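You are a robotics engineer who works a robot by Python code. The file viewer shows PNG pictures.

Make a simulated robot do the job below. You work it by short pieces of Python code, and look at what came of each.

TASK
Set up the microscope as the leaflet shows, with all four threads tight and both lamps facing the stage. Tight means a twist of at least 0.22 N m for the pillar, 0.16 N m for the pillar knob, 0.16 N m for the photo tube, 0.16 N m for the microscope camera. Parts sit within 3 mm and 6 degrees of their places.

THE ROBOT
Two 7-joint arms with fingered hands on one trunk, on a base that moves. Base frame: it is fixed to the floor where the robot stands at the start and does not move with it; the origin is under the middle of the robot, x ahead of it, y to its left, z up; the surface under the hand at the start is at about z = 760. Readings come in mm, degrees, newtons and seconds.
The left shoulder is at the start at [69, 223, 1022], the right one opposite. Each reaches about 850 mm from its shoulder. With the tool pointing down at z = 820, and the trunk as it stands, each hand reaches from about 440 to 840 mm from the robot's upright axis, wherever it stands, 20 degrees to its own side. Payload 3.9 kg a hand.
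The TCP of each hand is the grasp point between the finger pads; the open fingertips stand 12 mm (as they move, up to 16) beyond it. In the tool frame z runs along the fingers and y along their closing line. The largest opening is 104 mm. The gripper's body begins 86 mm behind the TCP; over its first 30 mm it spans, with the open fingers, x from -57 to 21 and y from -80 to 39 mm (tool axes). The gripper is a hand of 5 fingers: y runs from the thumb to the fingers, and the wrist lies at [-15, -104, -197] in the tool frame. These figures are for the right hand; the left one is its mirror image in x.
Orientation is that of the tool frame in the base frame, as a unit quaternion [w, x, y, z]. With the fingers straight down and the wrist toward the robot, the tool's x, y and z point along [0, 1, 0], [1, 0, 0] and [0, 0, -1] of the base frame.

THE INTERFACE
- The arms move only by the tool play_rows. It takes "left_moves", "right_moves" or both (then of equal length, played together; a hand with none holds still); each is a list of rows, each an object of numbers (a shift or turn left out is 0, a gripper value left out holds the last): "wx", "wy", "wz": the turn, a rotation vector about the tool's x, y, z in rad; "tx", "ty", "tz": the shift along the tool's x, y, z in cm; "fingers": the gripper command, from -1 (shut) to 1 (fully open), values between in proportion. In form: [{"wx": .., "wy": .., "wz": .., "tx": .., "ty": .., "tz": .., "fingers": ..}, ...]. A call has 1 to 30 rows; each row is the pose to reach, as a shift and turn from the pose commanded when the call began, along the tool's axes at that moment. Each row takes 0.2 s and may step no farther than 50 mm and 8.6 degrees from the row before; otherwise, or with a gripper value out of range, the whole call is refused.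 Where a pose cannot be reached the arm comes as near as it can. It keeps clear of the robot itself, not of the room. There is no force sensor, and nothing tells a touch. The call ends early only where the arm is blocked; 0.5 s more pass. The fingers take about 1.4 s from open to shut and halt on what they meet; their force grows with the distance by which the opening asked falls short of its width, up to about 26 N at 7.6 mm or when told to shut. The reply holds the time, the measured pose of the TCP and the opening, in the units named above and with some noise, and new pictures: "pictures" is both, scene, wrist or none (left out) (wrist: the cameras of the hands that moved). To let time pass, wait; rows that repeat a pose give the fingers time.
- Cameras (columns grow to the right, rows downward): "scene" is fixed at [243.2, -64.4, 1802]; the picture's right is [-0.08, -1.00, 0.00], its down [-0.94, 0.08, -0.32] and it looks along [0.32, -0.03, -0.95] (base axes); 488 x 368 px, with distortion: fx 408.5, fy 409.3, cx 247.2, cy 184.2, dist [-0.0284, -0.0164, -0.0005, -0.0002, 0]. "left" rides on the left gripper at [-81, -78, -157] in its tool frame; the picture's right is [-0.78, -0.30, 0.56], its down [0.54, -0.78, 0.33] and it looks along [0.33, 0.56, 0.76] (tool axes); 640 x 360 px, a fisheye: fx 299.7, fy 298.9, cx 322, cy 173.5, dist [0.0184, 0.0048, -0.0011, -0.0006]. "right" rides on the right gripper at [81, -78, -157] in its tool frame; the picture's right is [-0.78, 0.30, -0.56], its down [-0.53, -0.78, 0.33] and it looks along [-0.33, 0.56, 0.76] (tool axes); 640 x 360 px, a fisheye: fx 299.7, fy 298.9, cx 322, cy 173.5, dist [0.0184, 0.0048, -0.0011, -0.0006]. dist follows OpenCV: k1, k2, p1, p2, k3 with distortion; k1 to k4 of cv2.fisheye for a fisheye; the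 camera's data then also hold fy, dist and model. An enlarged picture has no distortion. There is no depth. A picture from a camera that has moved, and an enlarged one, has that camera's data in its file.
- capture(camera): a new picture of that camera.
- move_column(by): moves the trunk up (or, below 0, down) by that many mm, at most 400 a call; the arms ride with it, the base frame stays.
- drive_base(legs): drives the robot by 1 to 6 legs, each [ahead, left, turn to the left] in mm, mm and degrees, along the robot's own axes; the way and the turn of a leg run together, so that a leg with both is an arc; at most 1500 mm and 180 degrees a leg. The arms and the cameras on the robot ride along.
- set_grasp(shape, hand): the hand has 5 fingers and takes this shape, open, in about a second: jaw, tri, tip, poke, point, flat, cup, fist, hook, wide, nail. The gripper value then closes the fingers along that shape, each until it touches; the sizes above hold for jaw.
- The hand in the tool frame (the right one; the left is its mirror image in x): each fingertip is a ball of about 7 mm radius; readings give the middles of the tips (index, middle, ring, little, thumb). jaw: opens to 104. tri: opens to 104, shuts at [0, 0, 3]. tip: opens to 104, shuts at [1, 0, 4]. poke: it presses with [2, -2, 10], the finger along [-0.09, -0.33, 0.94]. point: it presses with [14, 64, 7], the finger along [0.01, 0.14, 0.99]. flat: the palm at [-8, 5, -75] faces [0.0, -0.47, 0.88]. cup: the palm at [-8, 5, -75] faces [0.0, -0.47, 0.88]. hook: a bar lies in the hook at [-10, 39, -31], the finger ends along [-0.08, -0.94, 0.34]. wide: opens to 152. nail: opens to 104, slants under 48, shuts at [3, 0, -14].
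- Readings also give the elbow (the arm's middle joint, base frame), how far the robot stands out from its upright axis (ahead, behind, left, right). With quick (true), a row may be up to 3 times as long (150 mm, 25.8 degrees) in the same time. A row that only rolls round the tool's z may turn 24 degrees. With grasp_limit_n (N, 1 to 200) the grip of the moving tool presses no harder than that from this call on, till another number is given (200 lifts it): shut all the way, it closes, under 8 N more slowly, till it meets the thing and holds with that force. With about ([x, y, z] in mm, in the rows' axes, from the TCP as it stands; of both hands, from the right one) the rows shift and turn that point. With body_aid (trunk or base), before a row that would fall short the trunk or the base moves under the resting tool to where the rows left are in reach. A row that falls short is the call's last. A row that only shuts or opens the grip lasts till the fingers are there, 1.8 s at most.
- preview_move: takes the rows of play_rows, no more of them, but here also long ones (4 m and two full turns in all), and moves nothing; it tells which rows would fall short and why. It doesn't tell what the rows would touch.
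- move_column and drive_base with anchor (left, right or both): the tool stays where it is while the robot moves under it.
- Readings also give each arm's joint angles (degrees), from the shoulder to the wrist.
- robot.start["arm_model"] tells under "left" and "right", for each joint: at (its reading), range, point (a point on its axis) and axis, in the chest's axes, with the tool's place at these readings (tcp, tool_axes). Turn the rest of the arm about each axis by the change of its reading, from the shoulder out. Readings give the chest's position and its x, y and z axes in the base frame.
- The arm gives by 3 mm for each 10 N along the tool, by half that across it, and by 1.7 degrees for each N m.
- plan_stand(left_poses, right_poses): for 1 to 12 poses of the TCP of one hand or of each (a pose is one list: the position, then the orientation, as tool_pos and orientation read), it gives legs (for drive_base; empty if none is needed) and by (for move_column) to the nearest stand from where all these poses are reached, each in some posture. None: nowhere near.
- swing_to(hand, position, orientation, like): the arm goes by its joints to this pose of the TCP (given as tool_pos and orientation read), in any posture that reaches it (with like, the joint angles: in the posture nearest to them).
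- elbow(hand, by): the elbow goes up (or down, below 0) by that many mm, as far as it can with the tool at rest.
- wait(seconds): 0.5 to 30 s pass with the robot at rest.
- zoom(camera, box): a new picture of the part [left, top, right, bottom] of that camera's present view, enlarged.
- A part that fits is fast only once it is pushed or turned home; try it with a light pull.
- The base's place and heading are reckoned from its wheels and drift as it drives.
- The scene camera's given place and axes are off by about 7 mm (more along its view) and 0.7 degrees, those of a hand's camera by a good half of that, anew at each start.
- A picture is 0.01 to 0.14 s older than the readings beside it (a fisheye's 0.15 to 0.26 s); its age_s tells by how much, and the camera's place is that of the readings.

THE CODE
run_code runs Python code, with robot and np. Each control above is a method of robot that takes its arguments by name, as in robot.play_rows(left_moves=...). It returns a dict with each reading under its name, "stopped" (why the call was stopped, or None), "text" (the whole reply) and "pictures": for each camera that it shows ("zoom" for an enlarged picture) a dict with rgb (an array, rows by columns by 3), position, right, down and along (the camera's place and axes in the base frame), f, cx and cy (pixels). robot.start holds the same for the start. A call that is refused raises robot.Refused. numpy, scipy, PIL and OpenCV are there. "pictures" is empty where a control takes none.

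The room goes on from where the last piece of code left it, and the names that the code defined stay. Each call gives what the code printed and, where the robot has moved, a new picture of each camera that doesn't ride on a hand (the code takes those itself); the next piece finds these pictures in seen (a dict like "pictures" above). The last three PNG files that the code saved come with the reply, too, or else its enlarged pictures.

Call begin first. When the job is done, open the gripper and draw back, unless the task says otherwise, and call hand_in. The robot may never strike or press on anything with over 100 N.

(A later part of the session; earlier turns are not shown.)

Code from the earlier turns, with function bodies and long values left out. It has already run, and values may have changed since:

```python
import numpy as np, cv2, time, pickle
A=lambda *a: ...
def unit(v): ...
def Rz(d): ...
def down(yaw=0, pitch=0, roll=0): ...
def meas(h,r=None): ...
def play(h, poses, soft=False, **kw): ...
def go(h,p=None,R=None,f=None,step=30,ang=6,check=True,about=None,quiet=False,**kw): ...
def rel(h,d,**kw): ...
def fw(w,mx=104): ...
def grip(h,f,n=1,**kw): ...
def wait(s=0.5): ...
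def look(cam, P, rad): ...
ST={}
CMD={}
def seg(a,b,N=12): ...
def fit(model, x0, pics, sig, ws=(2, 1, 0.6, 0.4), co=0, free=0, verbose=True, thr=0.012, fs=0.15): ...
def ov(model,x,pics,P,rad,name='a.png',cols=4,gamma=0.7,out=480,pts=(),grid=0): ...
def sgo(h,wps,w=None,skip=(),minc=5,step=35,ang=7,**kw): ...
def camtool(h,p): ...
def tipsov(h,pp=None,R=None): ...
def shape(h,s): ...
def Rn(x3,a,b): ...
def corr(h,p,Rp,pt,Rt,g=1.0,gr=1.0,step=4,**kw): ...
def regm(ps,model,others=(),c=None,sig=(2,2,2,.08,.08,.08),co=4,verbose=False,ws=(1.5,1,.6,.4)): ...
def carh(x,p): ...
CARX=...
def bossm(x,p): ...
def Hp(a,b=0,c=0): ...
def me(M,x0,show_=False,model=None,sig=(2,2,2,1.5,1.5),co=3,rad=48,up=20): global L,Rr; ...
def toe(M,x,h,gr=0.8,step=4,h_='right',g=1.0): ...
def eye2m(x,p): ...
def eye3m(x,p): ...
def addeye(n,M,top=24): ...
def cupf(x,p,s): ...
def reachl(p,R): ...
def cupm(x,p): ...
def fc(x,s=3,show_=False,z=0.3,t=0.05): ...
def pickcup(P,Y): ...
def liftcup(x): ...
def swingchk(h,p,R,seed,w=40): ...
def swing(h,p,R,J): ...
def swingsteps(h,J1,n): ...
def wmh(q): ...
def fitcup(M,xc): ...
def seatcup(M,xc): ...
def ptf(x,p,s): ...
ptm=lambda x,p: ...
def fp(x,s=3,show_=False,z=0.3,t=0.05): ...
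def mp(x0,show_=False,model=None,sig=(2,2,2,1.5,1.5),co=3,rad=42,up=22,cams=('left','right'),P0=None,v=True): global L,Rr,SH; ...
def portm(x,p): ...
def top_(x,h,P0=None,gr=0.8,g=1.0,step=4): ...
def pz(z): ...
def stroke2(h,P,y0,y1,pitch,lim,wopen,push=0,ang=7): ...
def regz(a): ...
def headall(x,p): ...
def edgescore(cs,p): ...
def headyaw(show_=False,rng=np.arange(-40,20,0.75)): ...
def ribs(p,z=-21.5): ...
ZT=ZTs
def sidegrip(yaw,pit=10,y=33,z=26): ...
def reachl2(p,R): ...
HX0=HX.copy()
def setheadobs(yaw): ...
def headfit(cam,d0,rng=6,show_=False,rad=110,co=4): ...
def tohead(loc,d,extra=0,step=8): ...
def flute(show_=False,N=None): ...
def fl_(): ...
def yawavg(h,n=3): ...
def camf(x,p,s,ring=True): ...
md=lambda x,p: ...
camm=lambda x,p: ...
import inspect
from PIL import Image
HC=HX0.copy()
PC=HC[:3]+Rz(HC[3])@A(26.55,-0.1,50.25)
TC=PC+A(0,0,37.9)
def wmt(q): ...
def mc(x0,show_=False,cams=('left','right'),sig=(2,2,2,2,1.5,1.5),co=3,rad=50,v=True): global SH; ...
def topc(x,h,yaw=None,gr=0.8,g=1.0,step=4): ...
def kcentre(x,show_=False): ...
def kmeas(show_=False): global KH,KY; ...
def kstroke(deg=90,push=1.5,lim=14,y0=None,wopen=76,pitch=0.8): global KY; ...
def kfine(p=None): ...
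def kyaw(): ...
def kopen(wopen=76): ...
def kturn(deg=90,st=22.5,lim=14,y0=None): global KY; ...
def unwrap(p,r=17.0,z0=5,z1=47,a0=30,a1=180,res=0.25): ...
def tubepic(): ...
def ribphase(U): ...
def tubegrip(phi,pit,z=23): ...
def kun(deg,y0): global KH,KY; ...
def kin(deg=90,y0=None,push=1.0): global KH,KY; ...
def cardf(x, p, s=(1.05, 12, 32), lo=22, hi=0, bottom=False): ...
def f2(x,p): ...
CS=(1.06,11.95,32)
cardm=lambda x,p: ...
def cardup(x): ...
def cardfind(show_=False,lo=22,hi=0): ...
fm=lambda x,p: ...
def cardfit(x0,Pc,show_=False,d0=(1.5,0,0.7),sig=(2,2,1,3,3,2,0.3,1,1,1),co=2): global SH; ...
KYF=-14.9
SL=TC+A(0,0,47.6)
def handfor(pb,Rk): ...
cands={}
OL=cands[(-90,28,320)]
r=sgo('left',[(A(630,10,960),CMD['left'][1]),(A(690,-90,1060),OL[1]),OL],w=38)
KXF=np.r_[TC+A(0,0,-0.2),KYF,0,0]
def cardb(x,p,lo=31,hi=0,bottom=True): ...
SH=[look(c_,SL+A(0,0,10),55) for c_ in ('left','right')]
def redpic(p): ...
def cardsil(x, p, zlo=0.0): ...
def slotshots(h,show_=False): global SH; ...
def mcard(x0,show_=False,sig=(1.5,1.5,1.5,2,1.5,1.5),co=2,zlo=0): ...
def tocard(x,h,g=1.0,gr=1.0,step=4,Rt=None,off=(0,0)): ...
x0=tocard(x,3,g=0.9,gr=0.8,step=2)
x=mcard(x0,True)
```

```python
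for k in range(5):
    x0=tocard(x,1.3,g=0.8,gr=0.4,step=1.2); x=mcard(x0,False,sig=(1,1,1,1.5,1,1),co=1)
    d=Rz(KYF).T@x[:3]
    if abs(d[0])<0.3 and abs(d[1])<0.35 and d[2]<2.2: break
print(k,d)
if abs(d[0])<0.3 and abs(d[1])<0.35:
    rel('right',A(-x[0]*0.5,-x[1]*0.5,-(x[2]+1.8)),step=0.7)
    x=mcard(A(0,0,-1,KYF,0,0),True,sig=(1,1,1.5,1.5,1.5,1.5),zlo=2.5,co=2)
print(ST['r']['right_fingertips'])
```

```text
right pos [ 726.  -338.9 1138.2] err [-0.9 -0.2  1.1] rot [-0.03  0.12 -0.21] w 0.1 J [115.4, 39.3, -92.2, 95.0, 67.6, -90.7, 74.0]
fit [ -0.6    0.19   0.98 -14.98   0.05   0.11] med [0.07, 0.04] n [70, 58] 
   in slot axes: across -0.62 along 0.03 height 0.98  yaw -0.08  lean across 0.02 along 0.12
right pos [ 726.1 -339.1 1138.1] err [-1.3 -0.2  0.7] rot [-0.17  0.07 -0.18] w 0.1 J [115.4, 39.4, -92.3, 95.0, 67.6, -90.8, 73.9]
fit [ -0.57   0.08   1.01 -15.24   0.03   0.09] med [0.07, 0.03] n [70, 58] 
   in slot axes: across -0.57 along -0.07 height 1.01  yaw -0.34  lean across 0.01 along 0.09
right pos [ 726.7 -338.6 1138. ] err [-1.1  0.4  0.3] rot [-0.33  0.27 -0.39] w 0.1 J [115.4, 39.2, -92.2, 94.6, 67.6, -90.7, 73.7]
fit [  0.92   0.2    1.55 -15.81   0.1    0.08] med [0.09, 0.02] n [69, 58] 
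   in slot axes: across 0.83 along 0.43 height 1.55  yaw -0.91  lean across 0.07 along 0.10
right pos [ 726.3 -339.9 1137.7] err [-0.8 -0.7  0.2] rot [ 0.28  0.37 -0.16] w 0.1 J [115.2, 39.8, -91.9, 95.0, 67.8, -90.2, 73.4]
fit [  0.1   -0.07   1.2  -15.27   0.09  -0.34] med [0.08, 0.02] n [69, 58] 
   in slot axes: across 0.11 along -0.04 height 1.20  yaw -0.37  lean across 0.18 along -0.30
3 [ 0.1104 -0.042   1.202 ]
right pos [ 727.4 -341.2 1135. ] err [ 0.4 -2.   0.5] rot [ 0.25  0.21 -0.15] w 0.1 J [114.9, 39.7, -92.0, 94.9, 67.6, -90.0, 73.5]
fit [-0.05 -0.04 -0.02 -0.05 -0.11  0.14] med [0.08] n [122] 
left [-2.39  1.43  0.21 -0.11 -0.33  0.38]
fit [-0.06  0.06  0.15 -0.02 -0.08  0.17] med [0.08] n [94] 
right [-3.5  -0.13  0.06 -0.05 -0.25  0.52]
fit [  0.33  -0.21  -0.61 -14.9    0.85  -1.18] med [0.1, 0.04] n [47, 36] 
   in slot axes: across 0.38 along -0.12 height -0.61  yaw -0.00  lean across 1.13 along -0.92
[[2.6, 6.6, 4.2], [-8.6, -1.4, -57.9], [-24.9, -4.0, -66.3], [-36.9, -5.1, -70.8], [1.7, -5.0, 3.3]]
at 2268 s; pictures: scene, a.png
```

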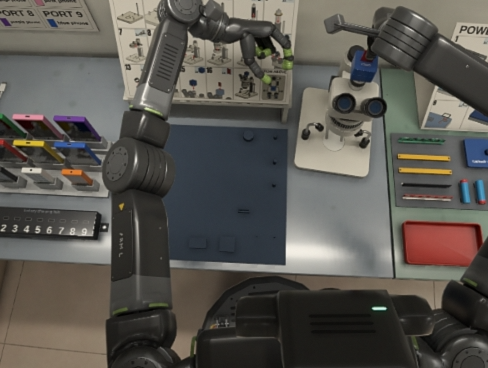

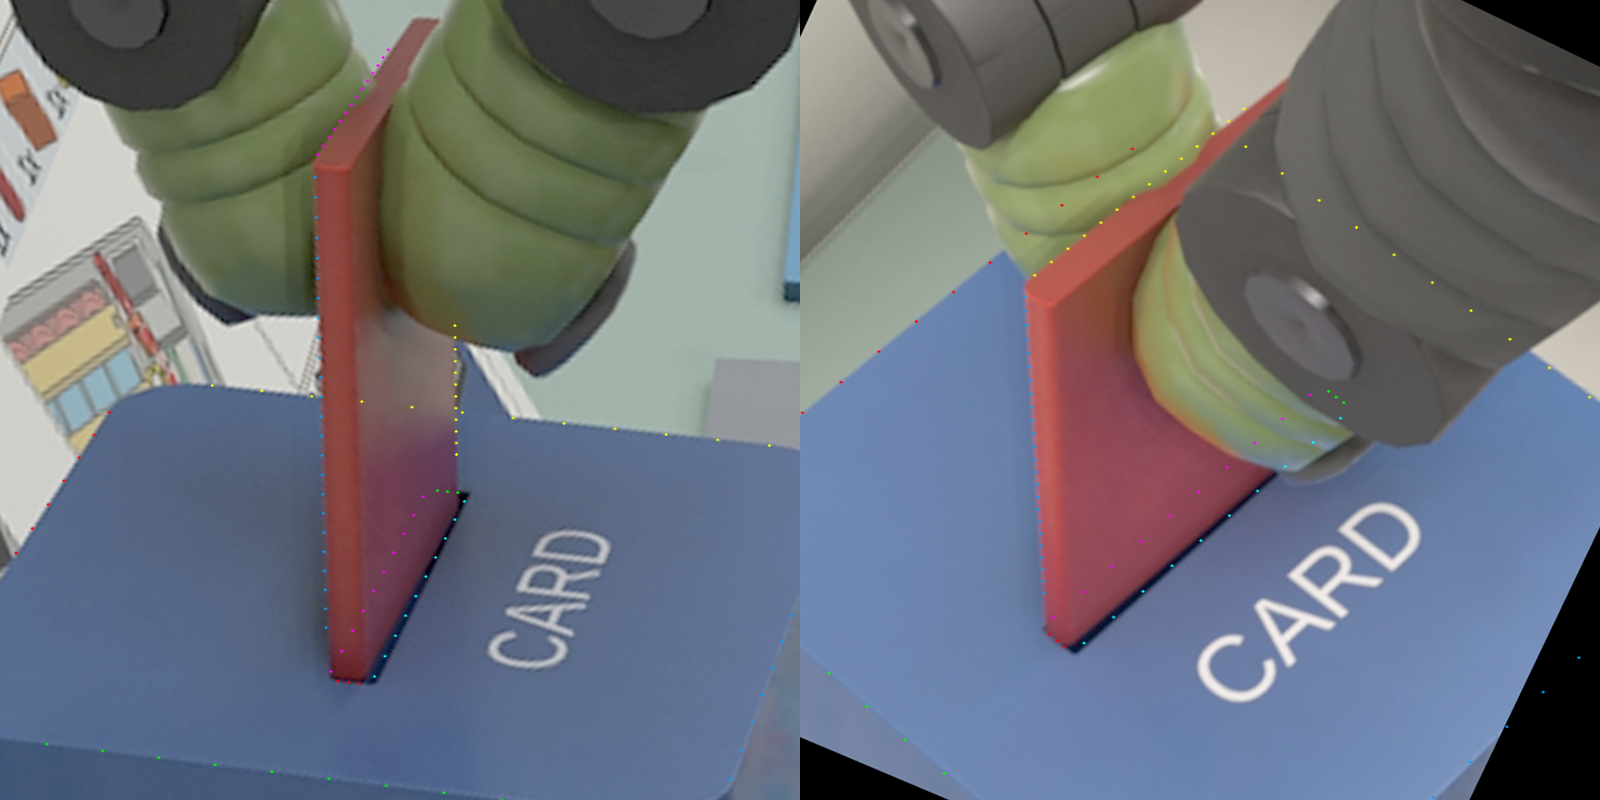

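```python
def cardtop(x): return Rz(KYF).T@(x[:3]+Rn(*x[3:6])[:,2]*26)
def cardin(x,dz,g=0.7,step=1.0,show_=False):
    t=cardtop(x); rel('right',Rz(KYF)@A(-t[0]*g,-t[1]*g,0)+A(0,0,-dz),step=step)
    h=x[2]-dz; y=mcard(A(0,0,h,KYF,0,0),show_,sig=(0.5,0.5,2,1,1.5,1.5),zlo=max(-h,0)+2.5,co=2); return y
x=cardin(x,0.8); x=cardin(x,2,show_=True)
print(ST['r']['right_fingertips'])
```

```text
right pos [ 726.4 -339.3 1135.4] err [-0.1 -0.7  1.7] rot [ 0.25  0.21 -0.15] w 0.1 J [114.9, 39.8, -91.9, 95.4, 67.6, -90.2, 73.8]
fit [ -0.17   0.05  -1.88 -14.66   0.74   0.36] med [0.07, 0.03] n [50, 36] 
   in slot axes: across -0.18 along 0.01 height -1.88  yaw 0.24  lean across 0.62 along 0.54
right pos [ 727.2 -339.3 1131.8] err [ 0.8 -0.5  0.1] rot [ 0.25  0.21 -0.15] w 0.1 J [114.7, 39.9, -92.0, 95.5, 67.4, -90.0, 73.9]
fit [-0.04 -0.03  0.01 -0.02 -0.11  0.14] med [0.09] n [119] 
left [-2.49  1.    0.1  -0.03 -0.36  0.36]
fit [-0.07  0.08  0.17 -0.03 -0.09  0.14] med [0.1] n [91] 
right [-2.84  1.05  0.24 -0.07 -0.29  0.44]
fit [ -0.12  -0.03  -4.2  -14.64   0.16  -0.38] med [0.08, 0.01] n [49, 36] 
   in slot axes: across -0.11 along -0.06 height -4.20  yaw 0.26  lean across 0.26 along -0.32
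[[2.6, 6.6, 4.2], [-8.6, -1.4, -57.9], [-24.9, -4.0, -66.3], [-36.9, -5.1, -70.8], [1.7, -5.0, 3.3]]
at 2271 s; pictures: scene, a.png
```

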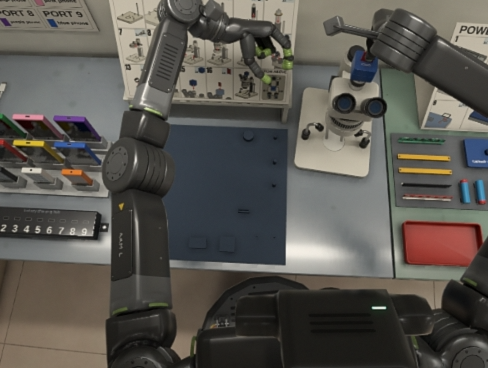

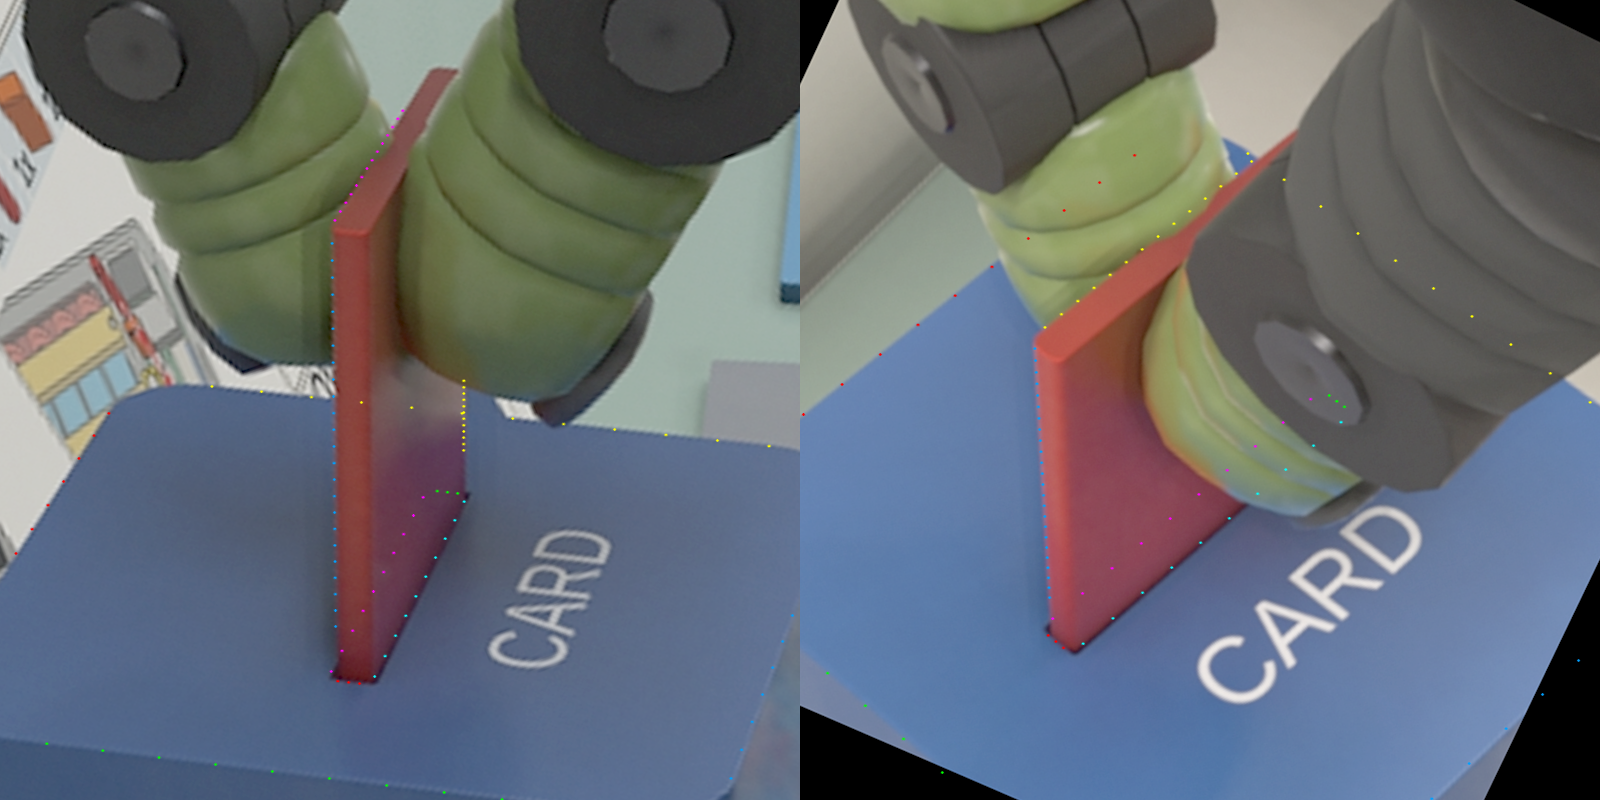

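```python
for dz in (4,4,3):
    h0=x[2]; x=cardin(x,dz,step=1.5)
    print('moved',round(h0-x[2],2),'hand z',round(meas('right')[0][2],1),'cmd',round(CMD['right'][0][2],1))
    if h0-x[2]<dz-2.2: break
x=mcard(x,True,sig=(0.5,0.5,2,1,1.5,1.5),zlo=-x[2]+2.5)
```

```text
right pos [ 725.8 -339.9 1128.2] err [-0.7 -1.3  0.5] rot [ 0.25  0.21 -0.15] w 0.1 J [115.2, 40.1, -93.5, 96.1, 67.7, -89.0, 74.7]
fit [ -0.25  -0.    -7.64 -14.86  -1.1   -0.2 ] med [0.04, 0.01] n [38, 38] 
   in slot axes: across -0.24 along -0.06 height -7.64  yaw 0.04  lean across -1.01 along -0.48
moved 3.44 hand z 1128.2 cmd 1127.7
right pos [ 726.7 -339.7 1124.8] err [-0.3 -1.1  1.1] rot [ 0.25  0.21 -0.15] w 0.1 J [114.8, 40.1, -93.6, 96.2, 67.3, -88.8, 75.0]
fit [ -0.18   0.02 -11.79 -14.89  -0.2    0.22] med [0.03, 0.03] n [38, 38] 
   in slot axes: across -0.18 along -0.02 height -11.79  yaw 0.01  lean across -0.25 along 0.16
moved 4.15 hand z 1124.7 cmd 1123.7
right pos [ 726.4 -336.9 1123.4] err [-0.8  1.8  2.7] rot [ 0.22  0.05 -0.15] w 0.1 J [114.6, 40.2, -93.6, 96.5, 67.1, -88.7, 75.2]
fit [ -0.21   0.1  -12.98 -14.73  -0.44   0.31] med [0.05, 0.03] n [38, 38] 
   in slot axes: across -0.22 along 0.04 height -12.98  yaw 0.17  lean across -0.50 along 0.19
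moved 1.19 hand z 1123.3 cmd 1120.7
fit [-0.03  0.03  0.03 -0.01 -0.1   0.11] med [0.1] n [113] 
left [-2.47  0.94 -0.06  0.   -0.3   0.32]
fit [-0.02  0.03  0.1  -0.03 -0.08  0.11] med [0.1] n [85] 
right [-2.22 -0.43  0.36 -0.09 -0.3   0.35]
fit [ -0.24   0.08 -12.92 -14.83  -0.44   0.31] med [0.03, 0.02] n [38, 38] 
   in slot axes: across -0.25 along 0.02 height -12.92  yaw 0.07  lean across -0.50 along 0.19
at 2276 s; pictures: scene, a.png
```

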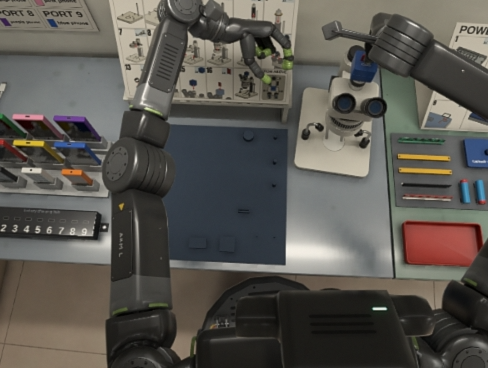

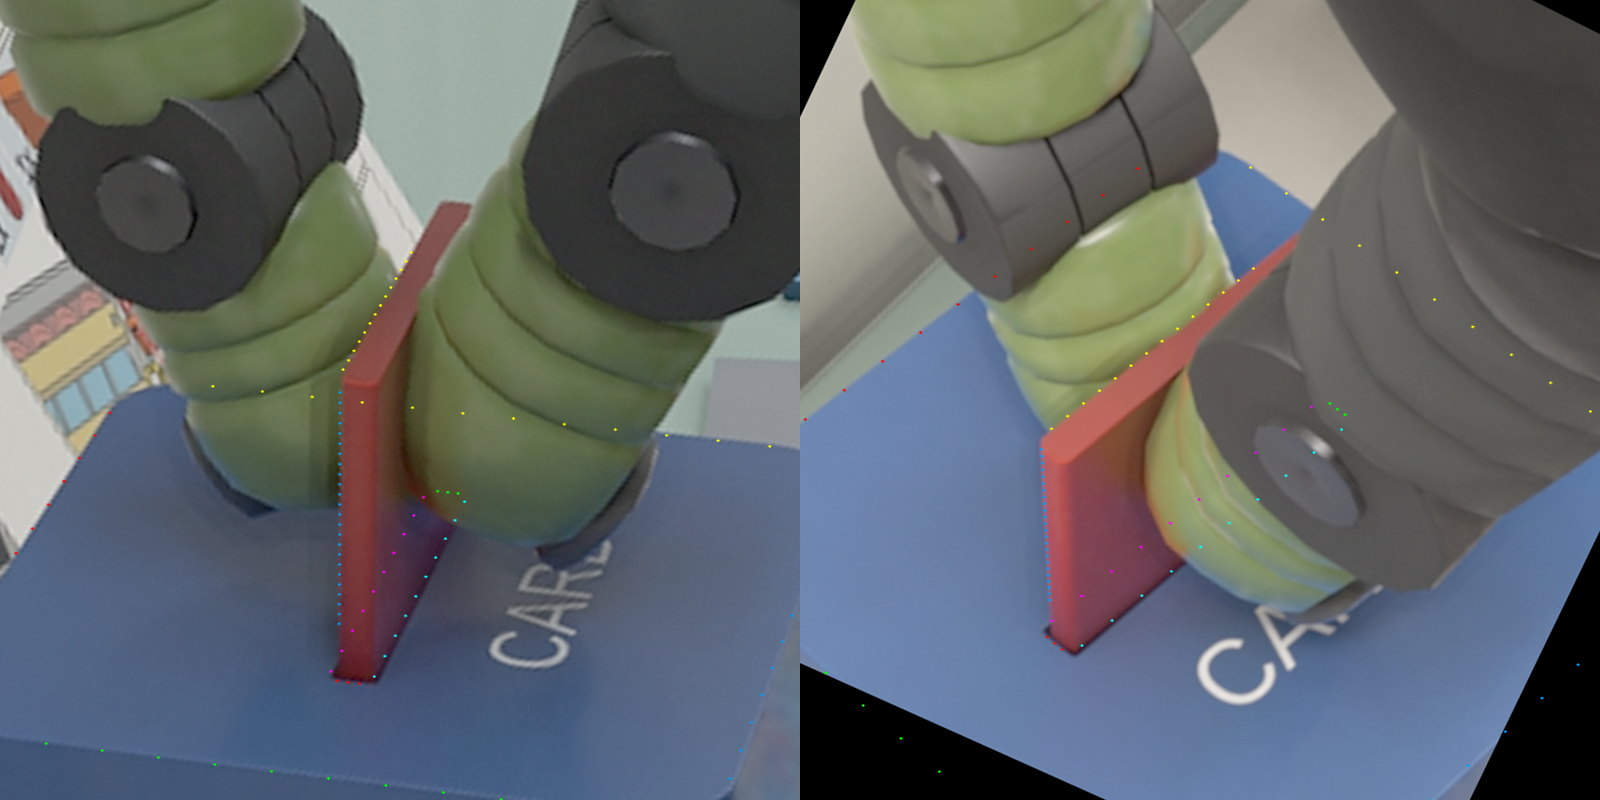

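```python
rel('right',A(0,0,1.8),quiet=True)
c,C=CMD['right']; play('right',[(c,C,fw(a)) for a in (2,6,12,18,22,22)])
x=mcard(x,False,sig=(0.5,0.5,2,1,1.5,1.5),zlo=-x[2]+2.5)
rel('right',A(0,0,45),step=8)
go('right',CMD['right'][0],down(-15))
shape('right','poke')
print(ST['r']['right_fingertips'],ST['r']['right_gripper_width'])
x=mcard(x,False,sig=(0.5,0.5,2,1,1.5,1.5),zlo=-x[2]+2.5)
SH=[look(c_,SL+A(0,0,35),70) for c_ in ('left','right')]
ct,cR=camtool('right',SH[1]); ov(lambda x,p:tipsov('right',ct,cR)(x,p),x,SH,SL+A(0,0,35),70,out=800,gamma=0.6)
```

```text
fit [ -0.15  -0.01 -12.94 -14.83  -0.05   0.19] med [0.02, 0.02] n [38, 38] 
   in slot axes: across -0.14 along -0.05 height -12.94  yaw 0.07  lean across -0.10 along 0.17
right pos [ 727.1 -338.5 1168.8] err [-0.1  0.2  1.3] rot [ 0.16  0.14 -0.16] w 22.0 J [117.8, 38.3, -90.8, 91.9, 70.1, -92.1, 70.9]
right pos [ 727.  -337.8 1169.1] err [-0.2  0.9  1.6] rot [ 0.21 -0.27  0.21] w 22.0 J [116.8, 38.7, -88.8, 88.2, 74.9, -90.3, 62.8]
[[1.7, 7.3, 4.8], [-9.3, -3.1, -44.6], [-25.3, -6.9, -49.0], [-38.2, -9.5, -57.4], [11.0, 1.2, -38.1]] 0.2
fit [ -0.18   0.06 -12.66 -14.88  -0.04   0.49] med [0.01, 0.01] n [38, 38] 
   in slot axes: across -0.19 along 0.01 height -12.66  yaw 0.02  lean across -0.16 along 0.47
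at 2284 s; pictures: scene, a.png
```

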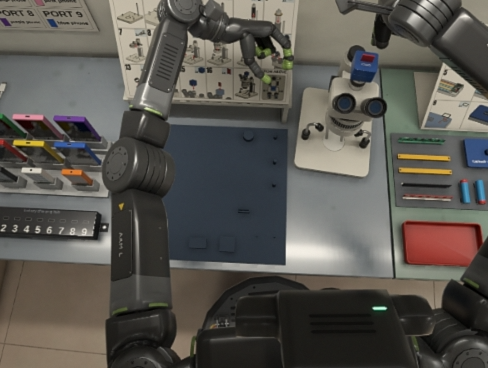

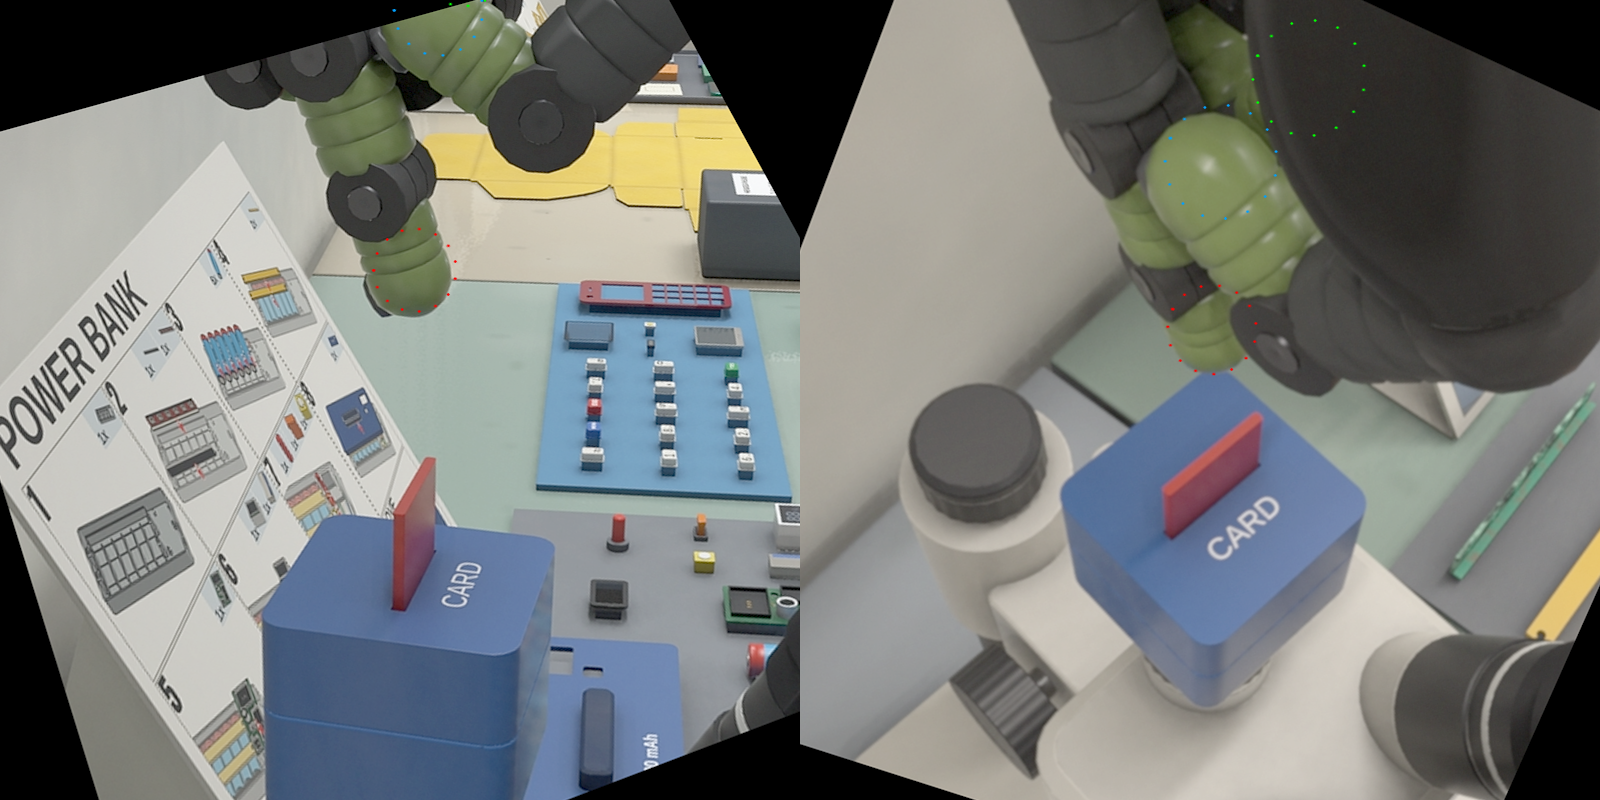

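```python
grip('right',-1,n=3,grasp_limit_n=200); wait(0.5); t=A(ST['r']['right_fingertips']); print(t)
c,C=CMD['right']; top=SL+A(0,0,32-12.8)
# hand frame vs registered frame: about (-2.7,0,0)
go('right',top+A(-2.7,0,7+10)-C@t[0],step=8)
def ballm(x,p,r=6.7):
    c=SL+A(x[:3]); v=unit(c-p['o']); u=unit(np.cross(v,A(0,0,1))); w=np.cross(v,u); w=w*np.sign(-w[2])
    a=np.radians(np.linspace(-10,115,20))
    return [c+r*(np.cos(a)[:,None]*u+np.sin(a)[:,None]*w)]
def greenpic(p):
    q=dict(p); im=p['rgb'].astype(float); r=np.clip((im[...,1]-im[...,2]-0.8*np.maximum(im[...,0]-im[...,1],0)*2)/(im.sum(2)/3+15),0,0.5)*2*255
    q['rgb']=np.repeat(r[...,None],3,2).astype(np.uint8); return q
def mball(h,show_=True):
    slotshots(h-10); ct,cR=camtool('right',SH[1]); b0=ct+cR@A(ST['r']['right_fingertips'][0])-SL
    b=fit(ballm,b0,[greenpic(p) for p in SH],[1.5,1.5,1.5],co=2,thr=0.02,ws=(1.6,1,.6,.4))
    print('ball by readings',(Rz(KYF).T@b0).round(2),'by picture',(Rz(KYF).T@b).round(2))
    if show_: ov(lambda x,p:ballm(x,p)+camm(KXF,p)[:8],b,SH,SL+A(0,0,h/2+6),h/2+16,out=800,gamma=0.6)
    return b
b=mball(36)
```

```text
right width 0.2 tips [[2.1, -0.7, 2.9], [-8.6, -3.9, -46.9], [-25.0, -7.3, -55.5], [-38.0, -9.9, -62.1], [5.5, -3.1, -41.3]]
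[[  2.1  -0.7   2.9]
 [ -8.6  -3.9 -46.9]
 [-25.   -7.3 -55.5]
 [-38.   -9.9 -62.1]
 [  5.5  -3.1 -41.3]]
right pos [ 726.  -340.  1146.1] err [-1.7  0.2  0.2] rot [ 0.14 -0.18 -0.02] w 0.2 J [115.1, 40.0, -90.5, 90.7, 73.6, -88.2, 64.8]
fit [-1.13 -0.2  36.73] med [0.06, 0.06] n [20, 16] 
ball by readings [-0.74 -0.5  36.97] by picture [-1.04 -0.48 36.73]
at 2287 s; pictures: scene, a.png
```

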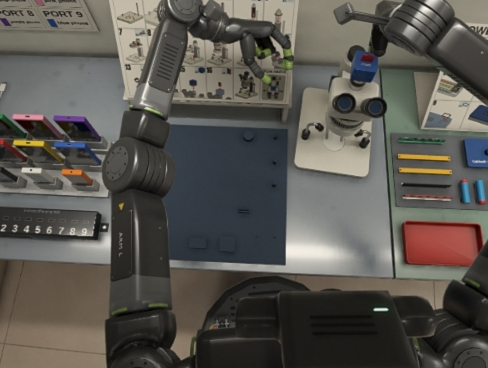

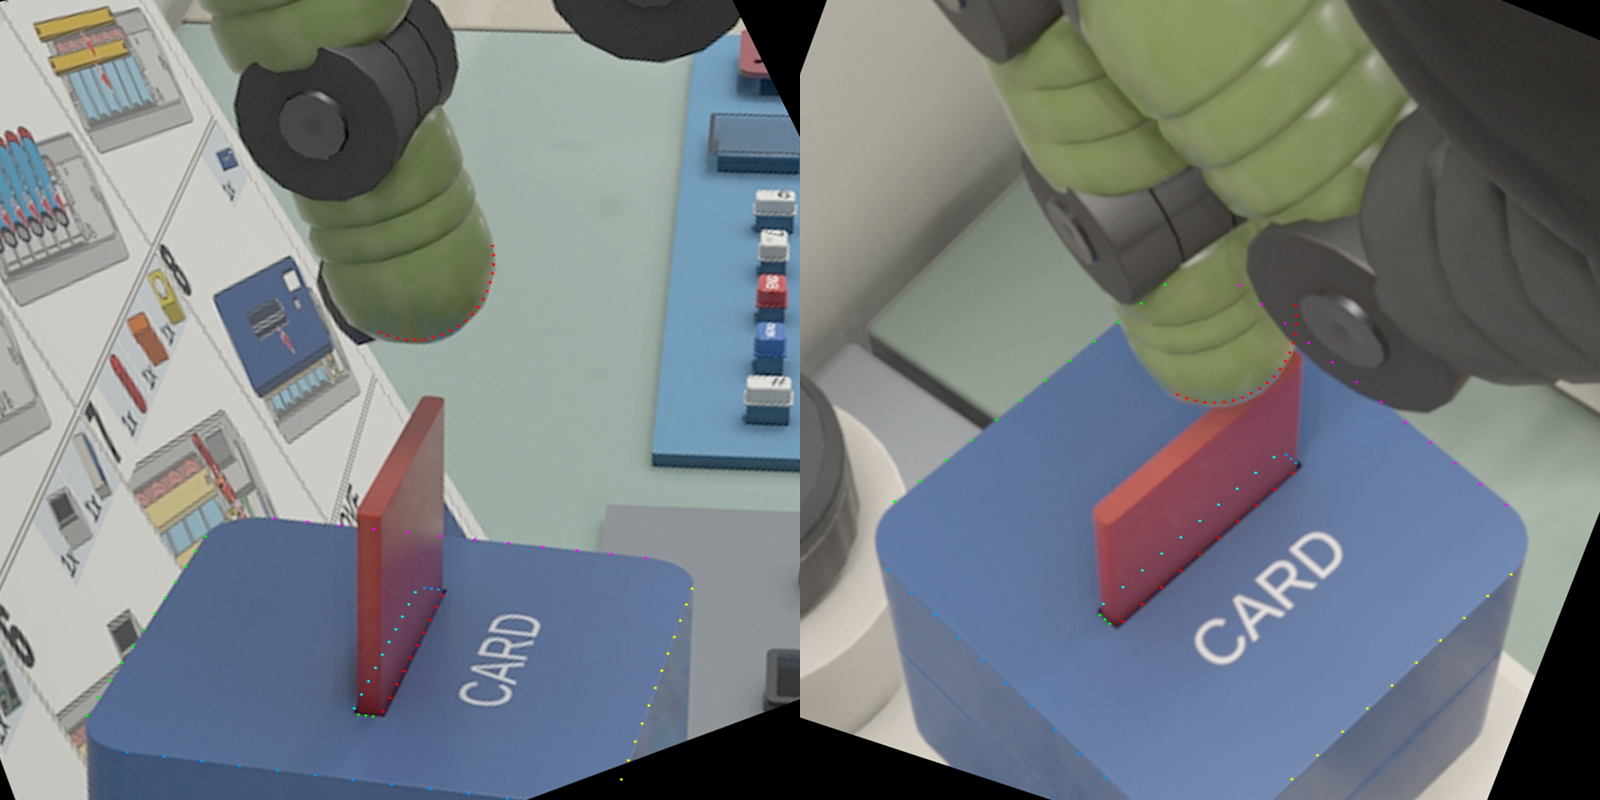

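```python
rel('right',A(-b[0],-b[1],-(b[2]-27.5)),step=3); b=mball(28,False)
rel('right',A(-b[0]*0.7,-b[1]*0.7,-(b[2]-26.1)),step=1); b=mball(26,False)
Z0=CMD['right'][0][2]-(b[2]-(32+x[2]+6.8)); H0=x[2]
def cdepth(x0,show_=False):
    # 1-D scan for the depth, then fit
    slotshots(0); RP=[redpic(p) for p in SH]
    f=lambda x,p:cardsil2(x,p)
    hs=np.arange(x0[2]-9,x0[2]+3,0.25); sc=[sum(edgescore(f(A(-0.15,0,h,KYF,0,0),p)[-2:],p) for p in RP) for h in hs]; h=hs[int(np.argmax(sc))]
    x=fit(f,A(-0.15,0,h,KYF,0,0),RP,[.3,.3,1,.5,.7,.7],thr=0.02,ws=(.8,.5,.3),verbose=False)
    if show_: ov(lambda x,p:camm(KXF,p)[:8]+f(x,p),x,SH,SL+A(0,0,10),23,out=800,gamma=0.6)
    return x
def cardsil2(x,p):
    R=Rn(*x[3:6]); c=SL+A(x[:3]); T=lambda v:c+np.asarray(v,float)@R.T; t,w,h=CS; e=0.15
    return [seg(T((t-.05,w-e,h-7)),T((t-.05,w-e,h-1)),8),seg(T((t,5,h)),T((t,w-1,h)),10),seg(T((t,-w+1,h)),T((t,-8,h)),4)]
for k in range(6):
    rel('right',A(0,0,-2),step=0.7,quiet=True); x=cdepth(x,k==5); push=Z0-CMD['right'][0][2]
    print('pushed %.1f card depth %.2f -> give %.1f mm'%(push,-x[2],push-(H0-x[2])),'tip',ST['r']['right_fingertips'][0],'err',(meas('right')[0]-CMD['right'][0]).round(1))
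    if push-(H0-x[2])>5.5: x=cdepth(x,True); break
```

```text
right pos [ 729.4 -340.6 1137. ] err [ 0.6 -0.6  0.3] rot [ 0.14 -0.18 -0.02] w 0.2 J [114.1, 40.4, -90.7, 91.4, 72.8, -87.5, 65.3]
fit [-0.26 -0.49 27.53] med [0.1, 0.07] n [20, 16] 
ball by readings [ 0.19 -0.77 27.54] by picture [-0.13 -0.54 27.53]
right pos [ 728.  -339.9 1135.3] err [-1.  -0.2  0.1] rot [ 0.05 -0.25 -0.02] w 0.2 J [113.9, 40.5, -90.7, 91.5, 72.6, -87.4, 65.4]
fit [ 0.73 -0.47 25.7 ] med [0.1, 0.05] n [20, 16] 
ball by readings [ 2.7  -0.93 25.76] by picture [ 0.83 -0.27 25.7 ]
pushed 2.4 card depth 12.44 -> give 2.7 mm tip [1.7, 1.5, 3.1] err [-1.4  0.1  3.2]
pushed 4.4 card depth 13.45 -> give 3.6 mm tip [2.4, -0.4, 3.4] err [-0.4  1.1  4.2]
pushed 6.4 card depth 15.76 -> give 3.3 mm tip [2.4, -0.4, 3.4] err [ 0.1 -0.1  3.3]
pushed 8.4 card depth 18.45 -> give 2.7 mm tip [1.5, 2.5, 4.0] err [-0.5  0.1 -0.6]
pushed 10.4 card depth 21.52 -> give 1.6 mm tip [2.4, 0.9, 2.9] err [1.3 0.3 0.9]
pushed 12.4 card depth 20.51 -> give 4.6 mm tip [5.5, -6.1, 1.6] err [ 1.4 -1.5  1.4]
at 2300 s; pictures: scene, a.png
```

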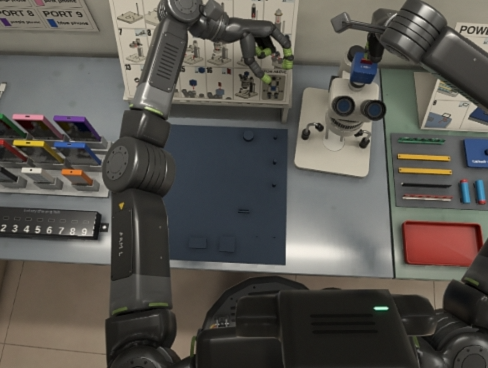

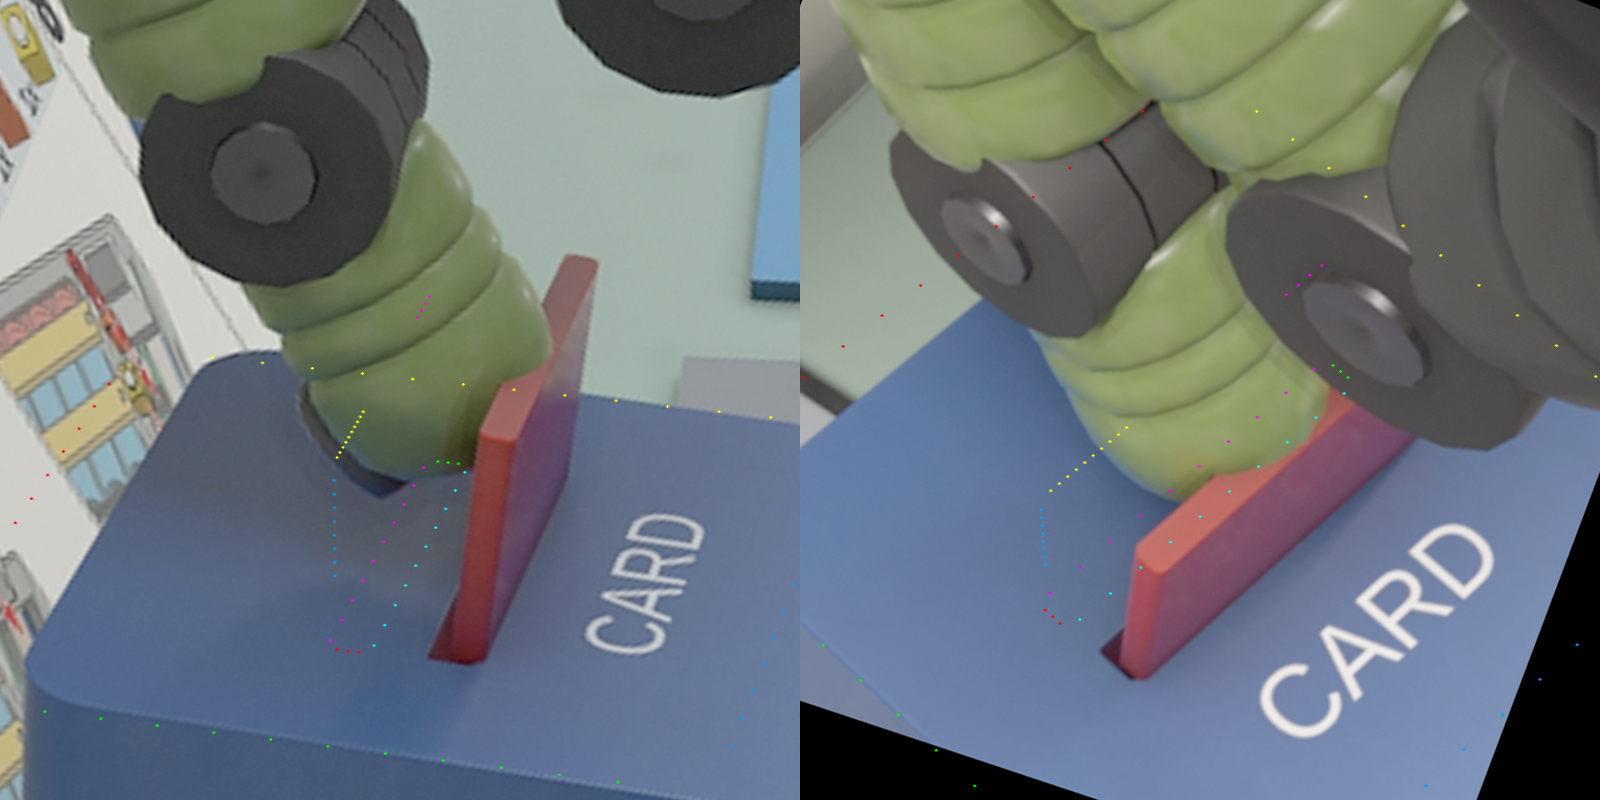

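```python
a=look('left',Hp(10,0,0),200); b_=look('left',Hp(10,0,30),110)
ov(lambda x,p:headall(HC,p)+ptm(np.r_[PC,0,0],p)+camm(KXF,p)+bossm(ZT,p)+carh(CARX,p),None,[a],Hp(10,0,0),190,out=1000,gamma=0.6,name='a.png')
ov(lambda x,p:headall(HC,p)+ptm(np.r_[PC,0,0],p)+camm(KXF,p)+bossm(ZT,p)+carh(CARX,p),None,[b_],Hp(10,0,30),110,out=1000,gamma=0.6,name='b.png')
r=robot.zoom(camera='scene',box=[280,20,420,190]); Image.fromarray(r['pictures']['zoom']['rgb']).resize((976,736)).save('c.png')
```

```text
Traceback (most recent call last):
  File "code303", line 2, in <module>
    ov(lambda x,p:headall(HC,p)+ptm(np.r_[PC,0,0],p)+camm(KXF,p)+bossm(ZT,p)+carh(CARX,p),None,[a],Hp(10,0,0),190,out=1000,gamma=0.6,name='a.png')
    ~~^^^^^^^^^^^^^^^^^^^^^^^^^^^^^^^^^^^^^^^^^^^^^^^^^^^^^^^^^^^^^^^^^^^^^^^^^^^^^^^^^^^^^^^^^^^^^^^^^^^^^^^^^^^^^^^^^^^^^^^^^^^^^^^^^^^^^^^^^^^^
  File "code303", line 2, in <lambda>
    ov(lambda x,p:headall(HC,p)+ptm(np.r_[PC,0,0],p)+camm(KXF,p)+bossm(ZT,p)+carh(CARX,p),None,[a],Hp(10,0,0),190,out=1000,gamma=0.6,name='a.png')
                  ~~~~~~~^^^^^^
  File "code224", line 7, in headall
    M_=x[:3]+R@A(HS[6],sy*HS[7],HS[8]); cs+=cupm(np.r_[M_+n*17.9,ab],p)+eye3m(np.r_[M_-n*21.1,ab],p)[1:5]
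                                            ~~~~^^^^^^^^^^^^^^^^^^^^^^^
  File "code197", line 4, in cupm
    n=nrm(x[3],x[4]); c=A(x[:3]); r0,z1,r1,z2,ri,zi=CS
                                  ^^^^^^^^^^^^^^^^^
ValueError: not enough values to unpack (expected 6, got 3)
at 2300 s; pictures: 4244_zoom.png, 4245_zoom.png
```

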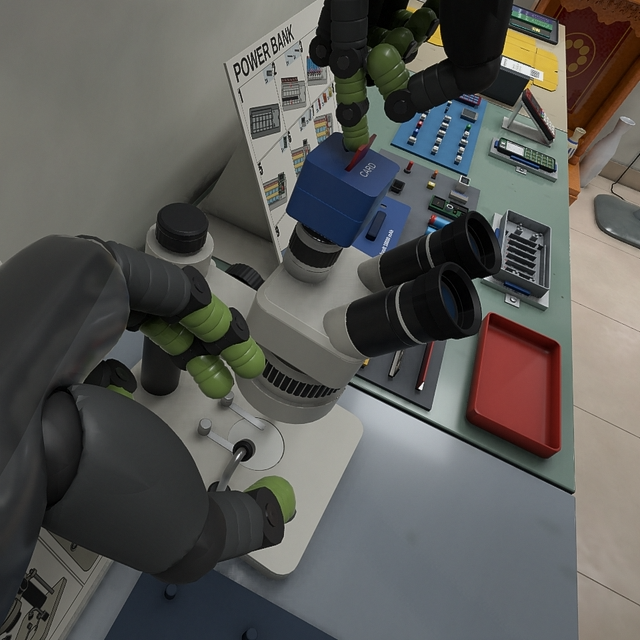

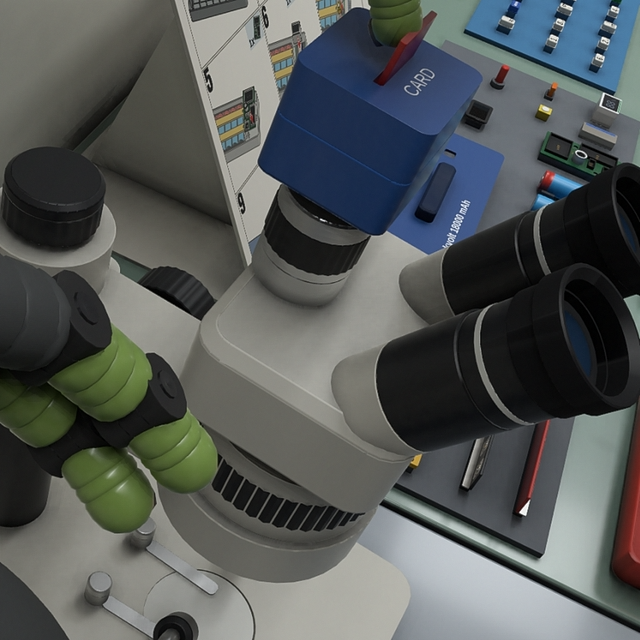

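```python
for fn in ('cardsil','cardsil2','cardb'):
    exec(inspect.getsource(globals()[fn]).replace('=CS','=CARDS').replace(',CS,',',CARDS,'))
pa,xa=ST['hf_left']; HA=np.r_[HX0[:3]+xa[:3],HX0[3]+xa[3],HX0[4:]+xa[4:]]
def fcs(s,p):
    global CS
    CS=s; return headall(HA,p)
s=fit(fcs,A(19.5,8.5,21,17,17,14.5),[pa],[1,1.5,1,1.5,1,1.5],thr=0.007,ws=(2,1.4,1,.6,.4)); CS=A(s); print(CS)
full=lambda x,p:headall(HC,p)+ptm(np.r_[PC,0,0],p)+camm(KXF,p)+bossm(ZT,p)+carh(CARX,p)
for q in (a,b_): q['o']=q['o']+A(2.4,-0.9,0)
ov(full,None,[a],Hp(10,0,0),190,out=1000,gamma=0.6,name='a.png')
ov(full,None,[b_],Hp(10,0,30),110,out=1000,gamma=0.6,name='b.png')
r=robot.zoom(camera='scene',box=[280,20,420,190]); Image.fromarray(r['pictures']['zoom']['rgb']).resize((976,736)).save('c.png')
```

```text
fit [19.44 10.23 20.93 15.51 17.16 16.23] med [0.15] n [338] 
[19.4392 10.2294 20.93   15.5119 17.1615 16.2335]
at 2300 s; pictures: a.png, b.png, c.png
```

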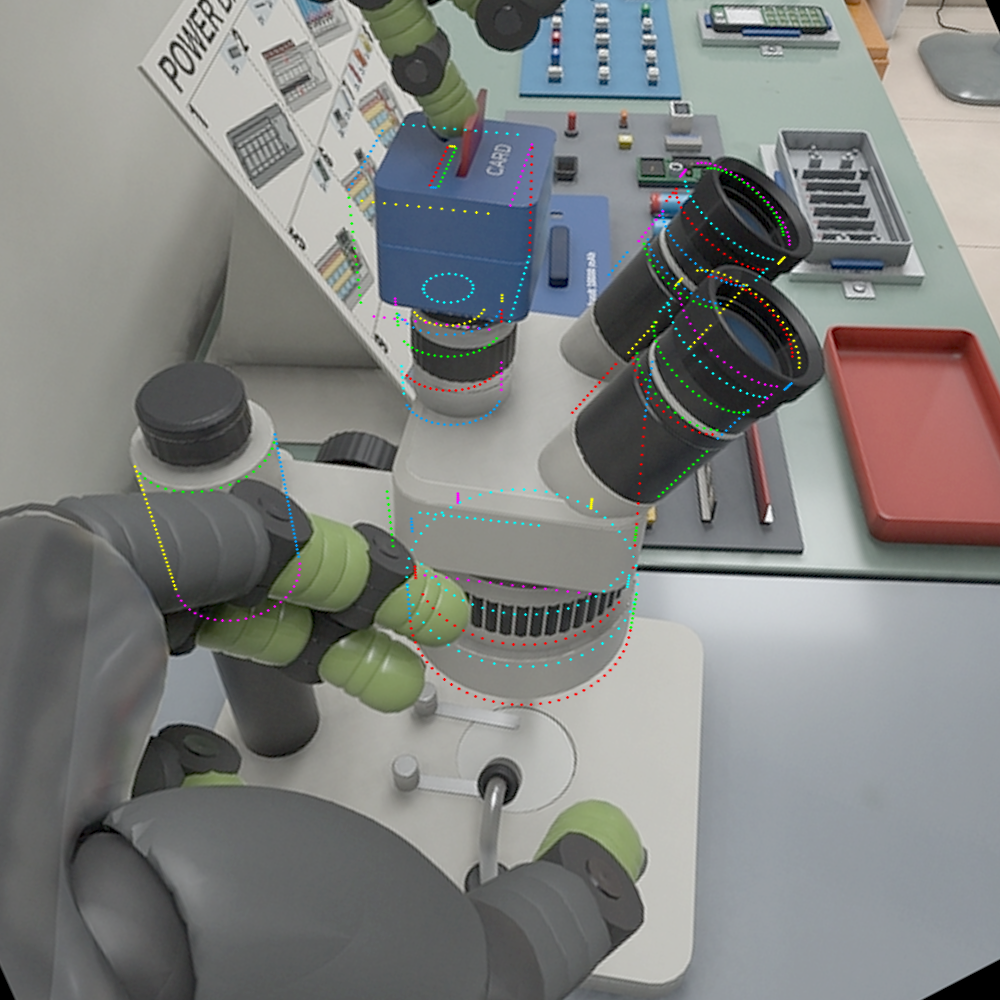

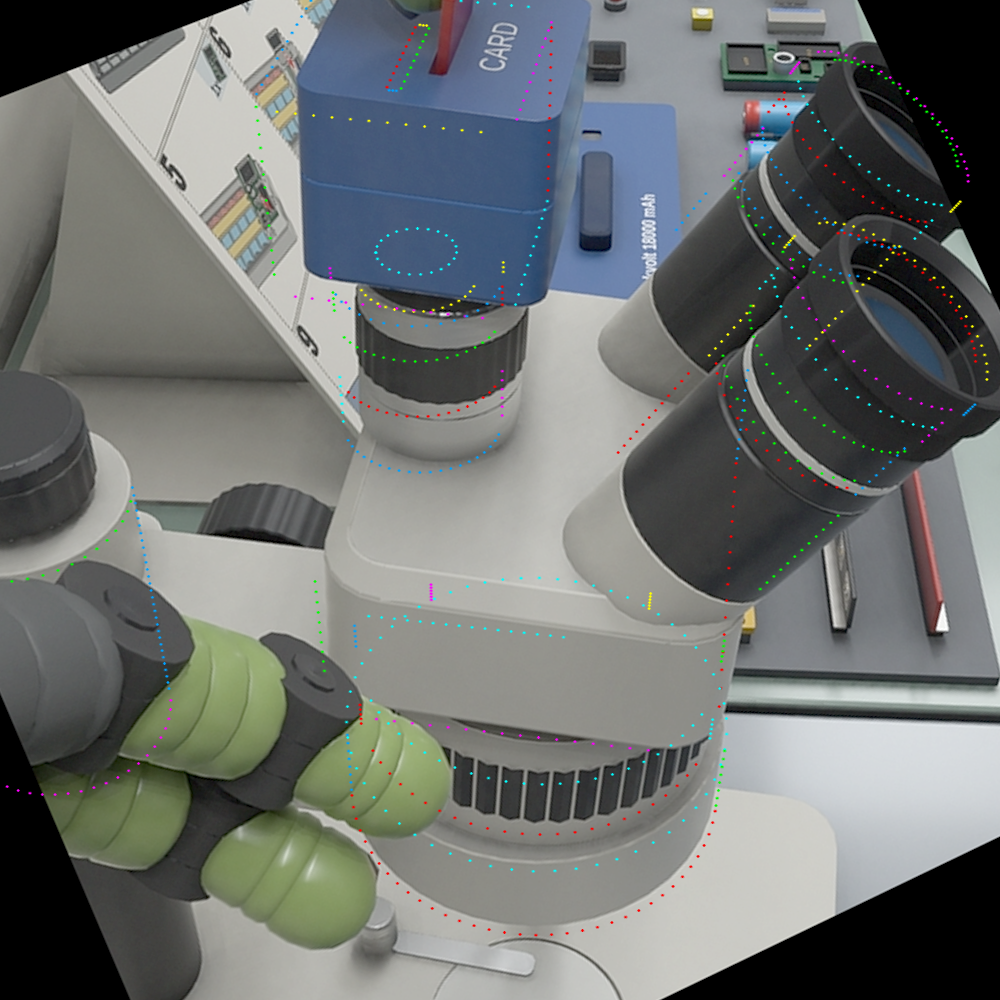

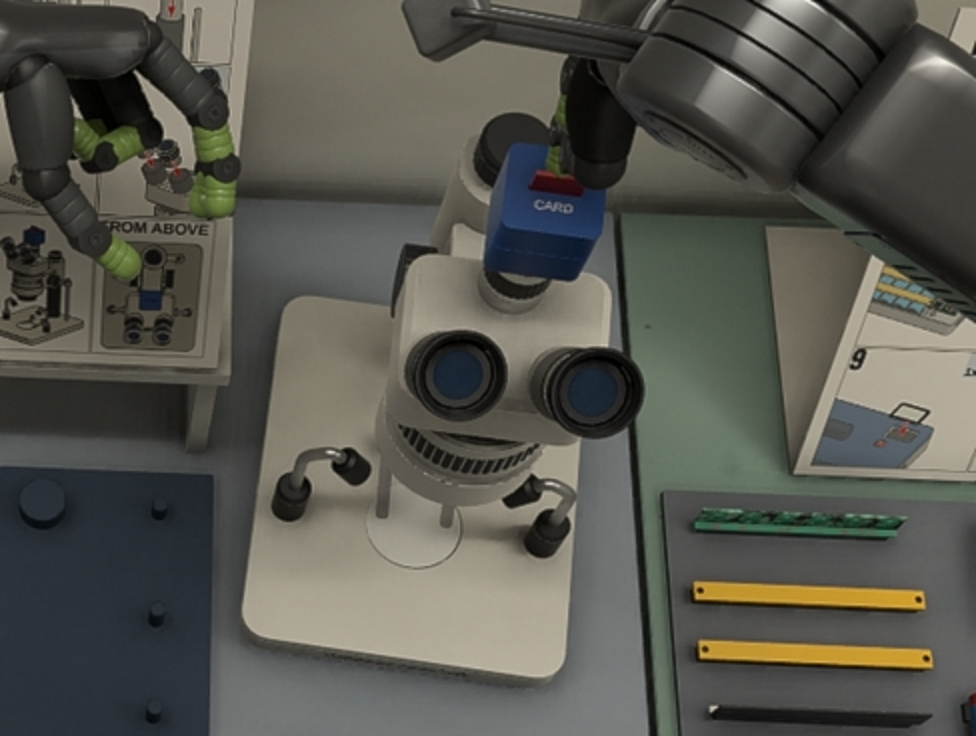

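```python
u=Rz(KYF)@A(1,0,0)
rel('right',u*3+A(0,0,4),step=0.4); print(ST['r']['right_fingertips'][0])
rel('right',u*3+A(0,0,4),step=0.5); print(ST['r']['right_fingertips'][0])
rel('right',A(0,0,14),step=2); wait(1)
b_=look('left',Hp(10,0,55),120); b_['o']=b_['o']+A(2.4,-0.9,0)
ov(full,None,[b_],Hp(10,0,55),118,out=1000,gamma=0.6,name='b.png')
x=cdepth(A(0,0,-16,KYF,0,0),True); print(x)
```

```text
right pos [ 732.5 -340.1 1128.3] err [0.6 0.3 1.1] rot [ 0.05 -0.25 -0.02] w 0.2 J [112.9, 40.5, -90.8, 91.5, 71.8, -86.6, 65.6]
[2.1, 1.2, 2.8]
right pos [ 735.3 -340.8 1131.7] err [0.5 0.4 0.5] rot [ 0.14 -0.18 -0.02] w 0.2 J [113.1, 40.0, -90.5, 90.2, 72.1, -86.8, 64.6]
[2.1, 1.2, 2.8]
right pos [ 734.9 -341.5 1147.3] err [ 0.1 -0.3  2.1] rot [ 0.14 -0.18 -0.02] w 0.2 J [114.1, 39.4, -89.7, 88.8, 72.9, -87.9, 63.6]
[ -0.2762  -0.0338 -17.2144 -14.6706  -0.2779   0.0186]
at 2308 s; pictures: scene, b.png, a.png
```

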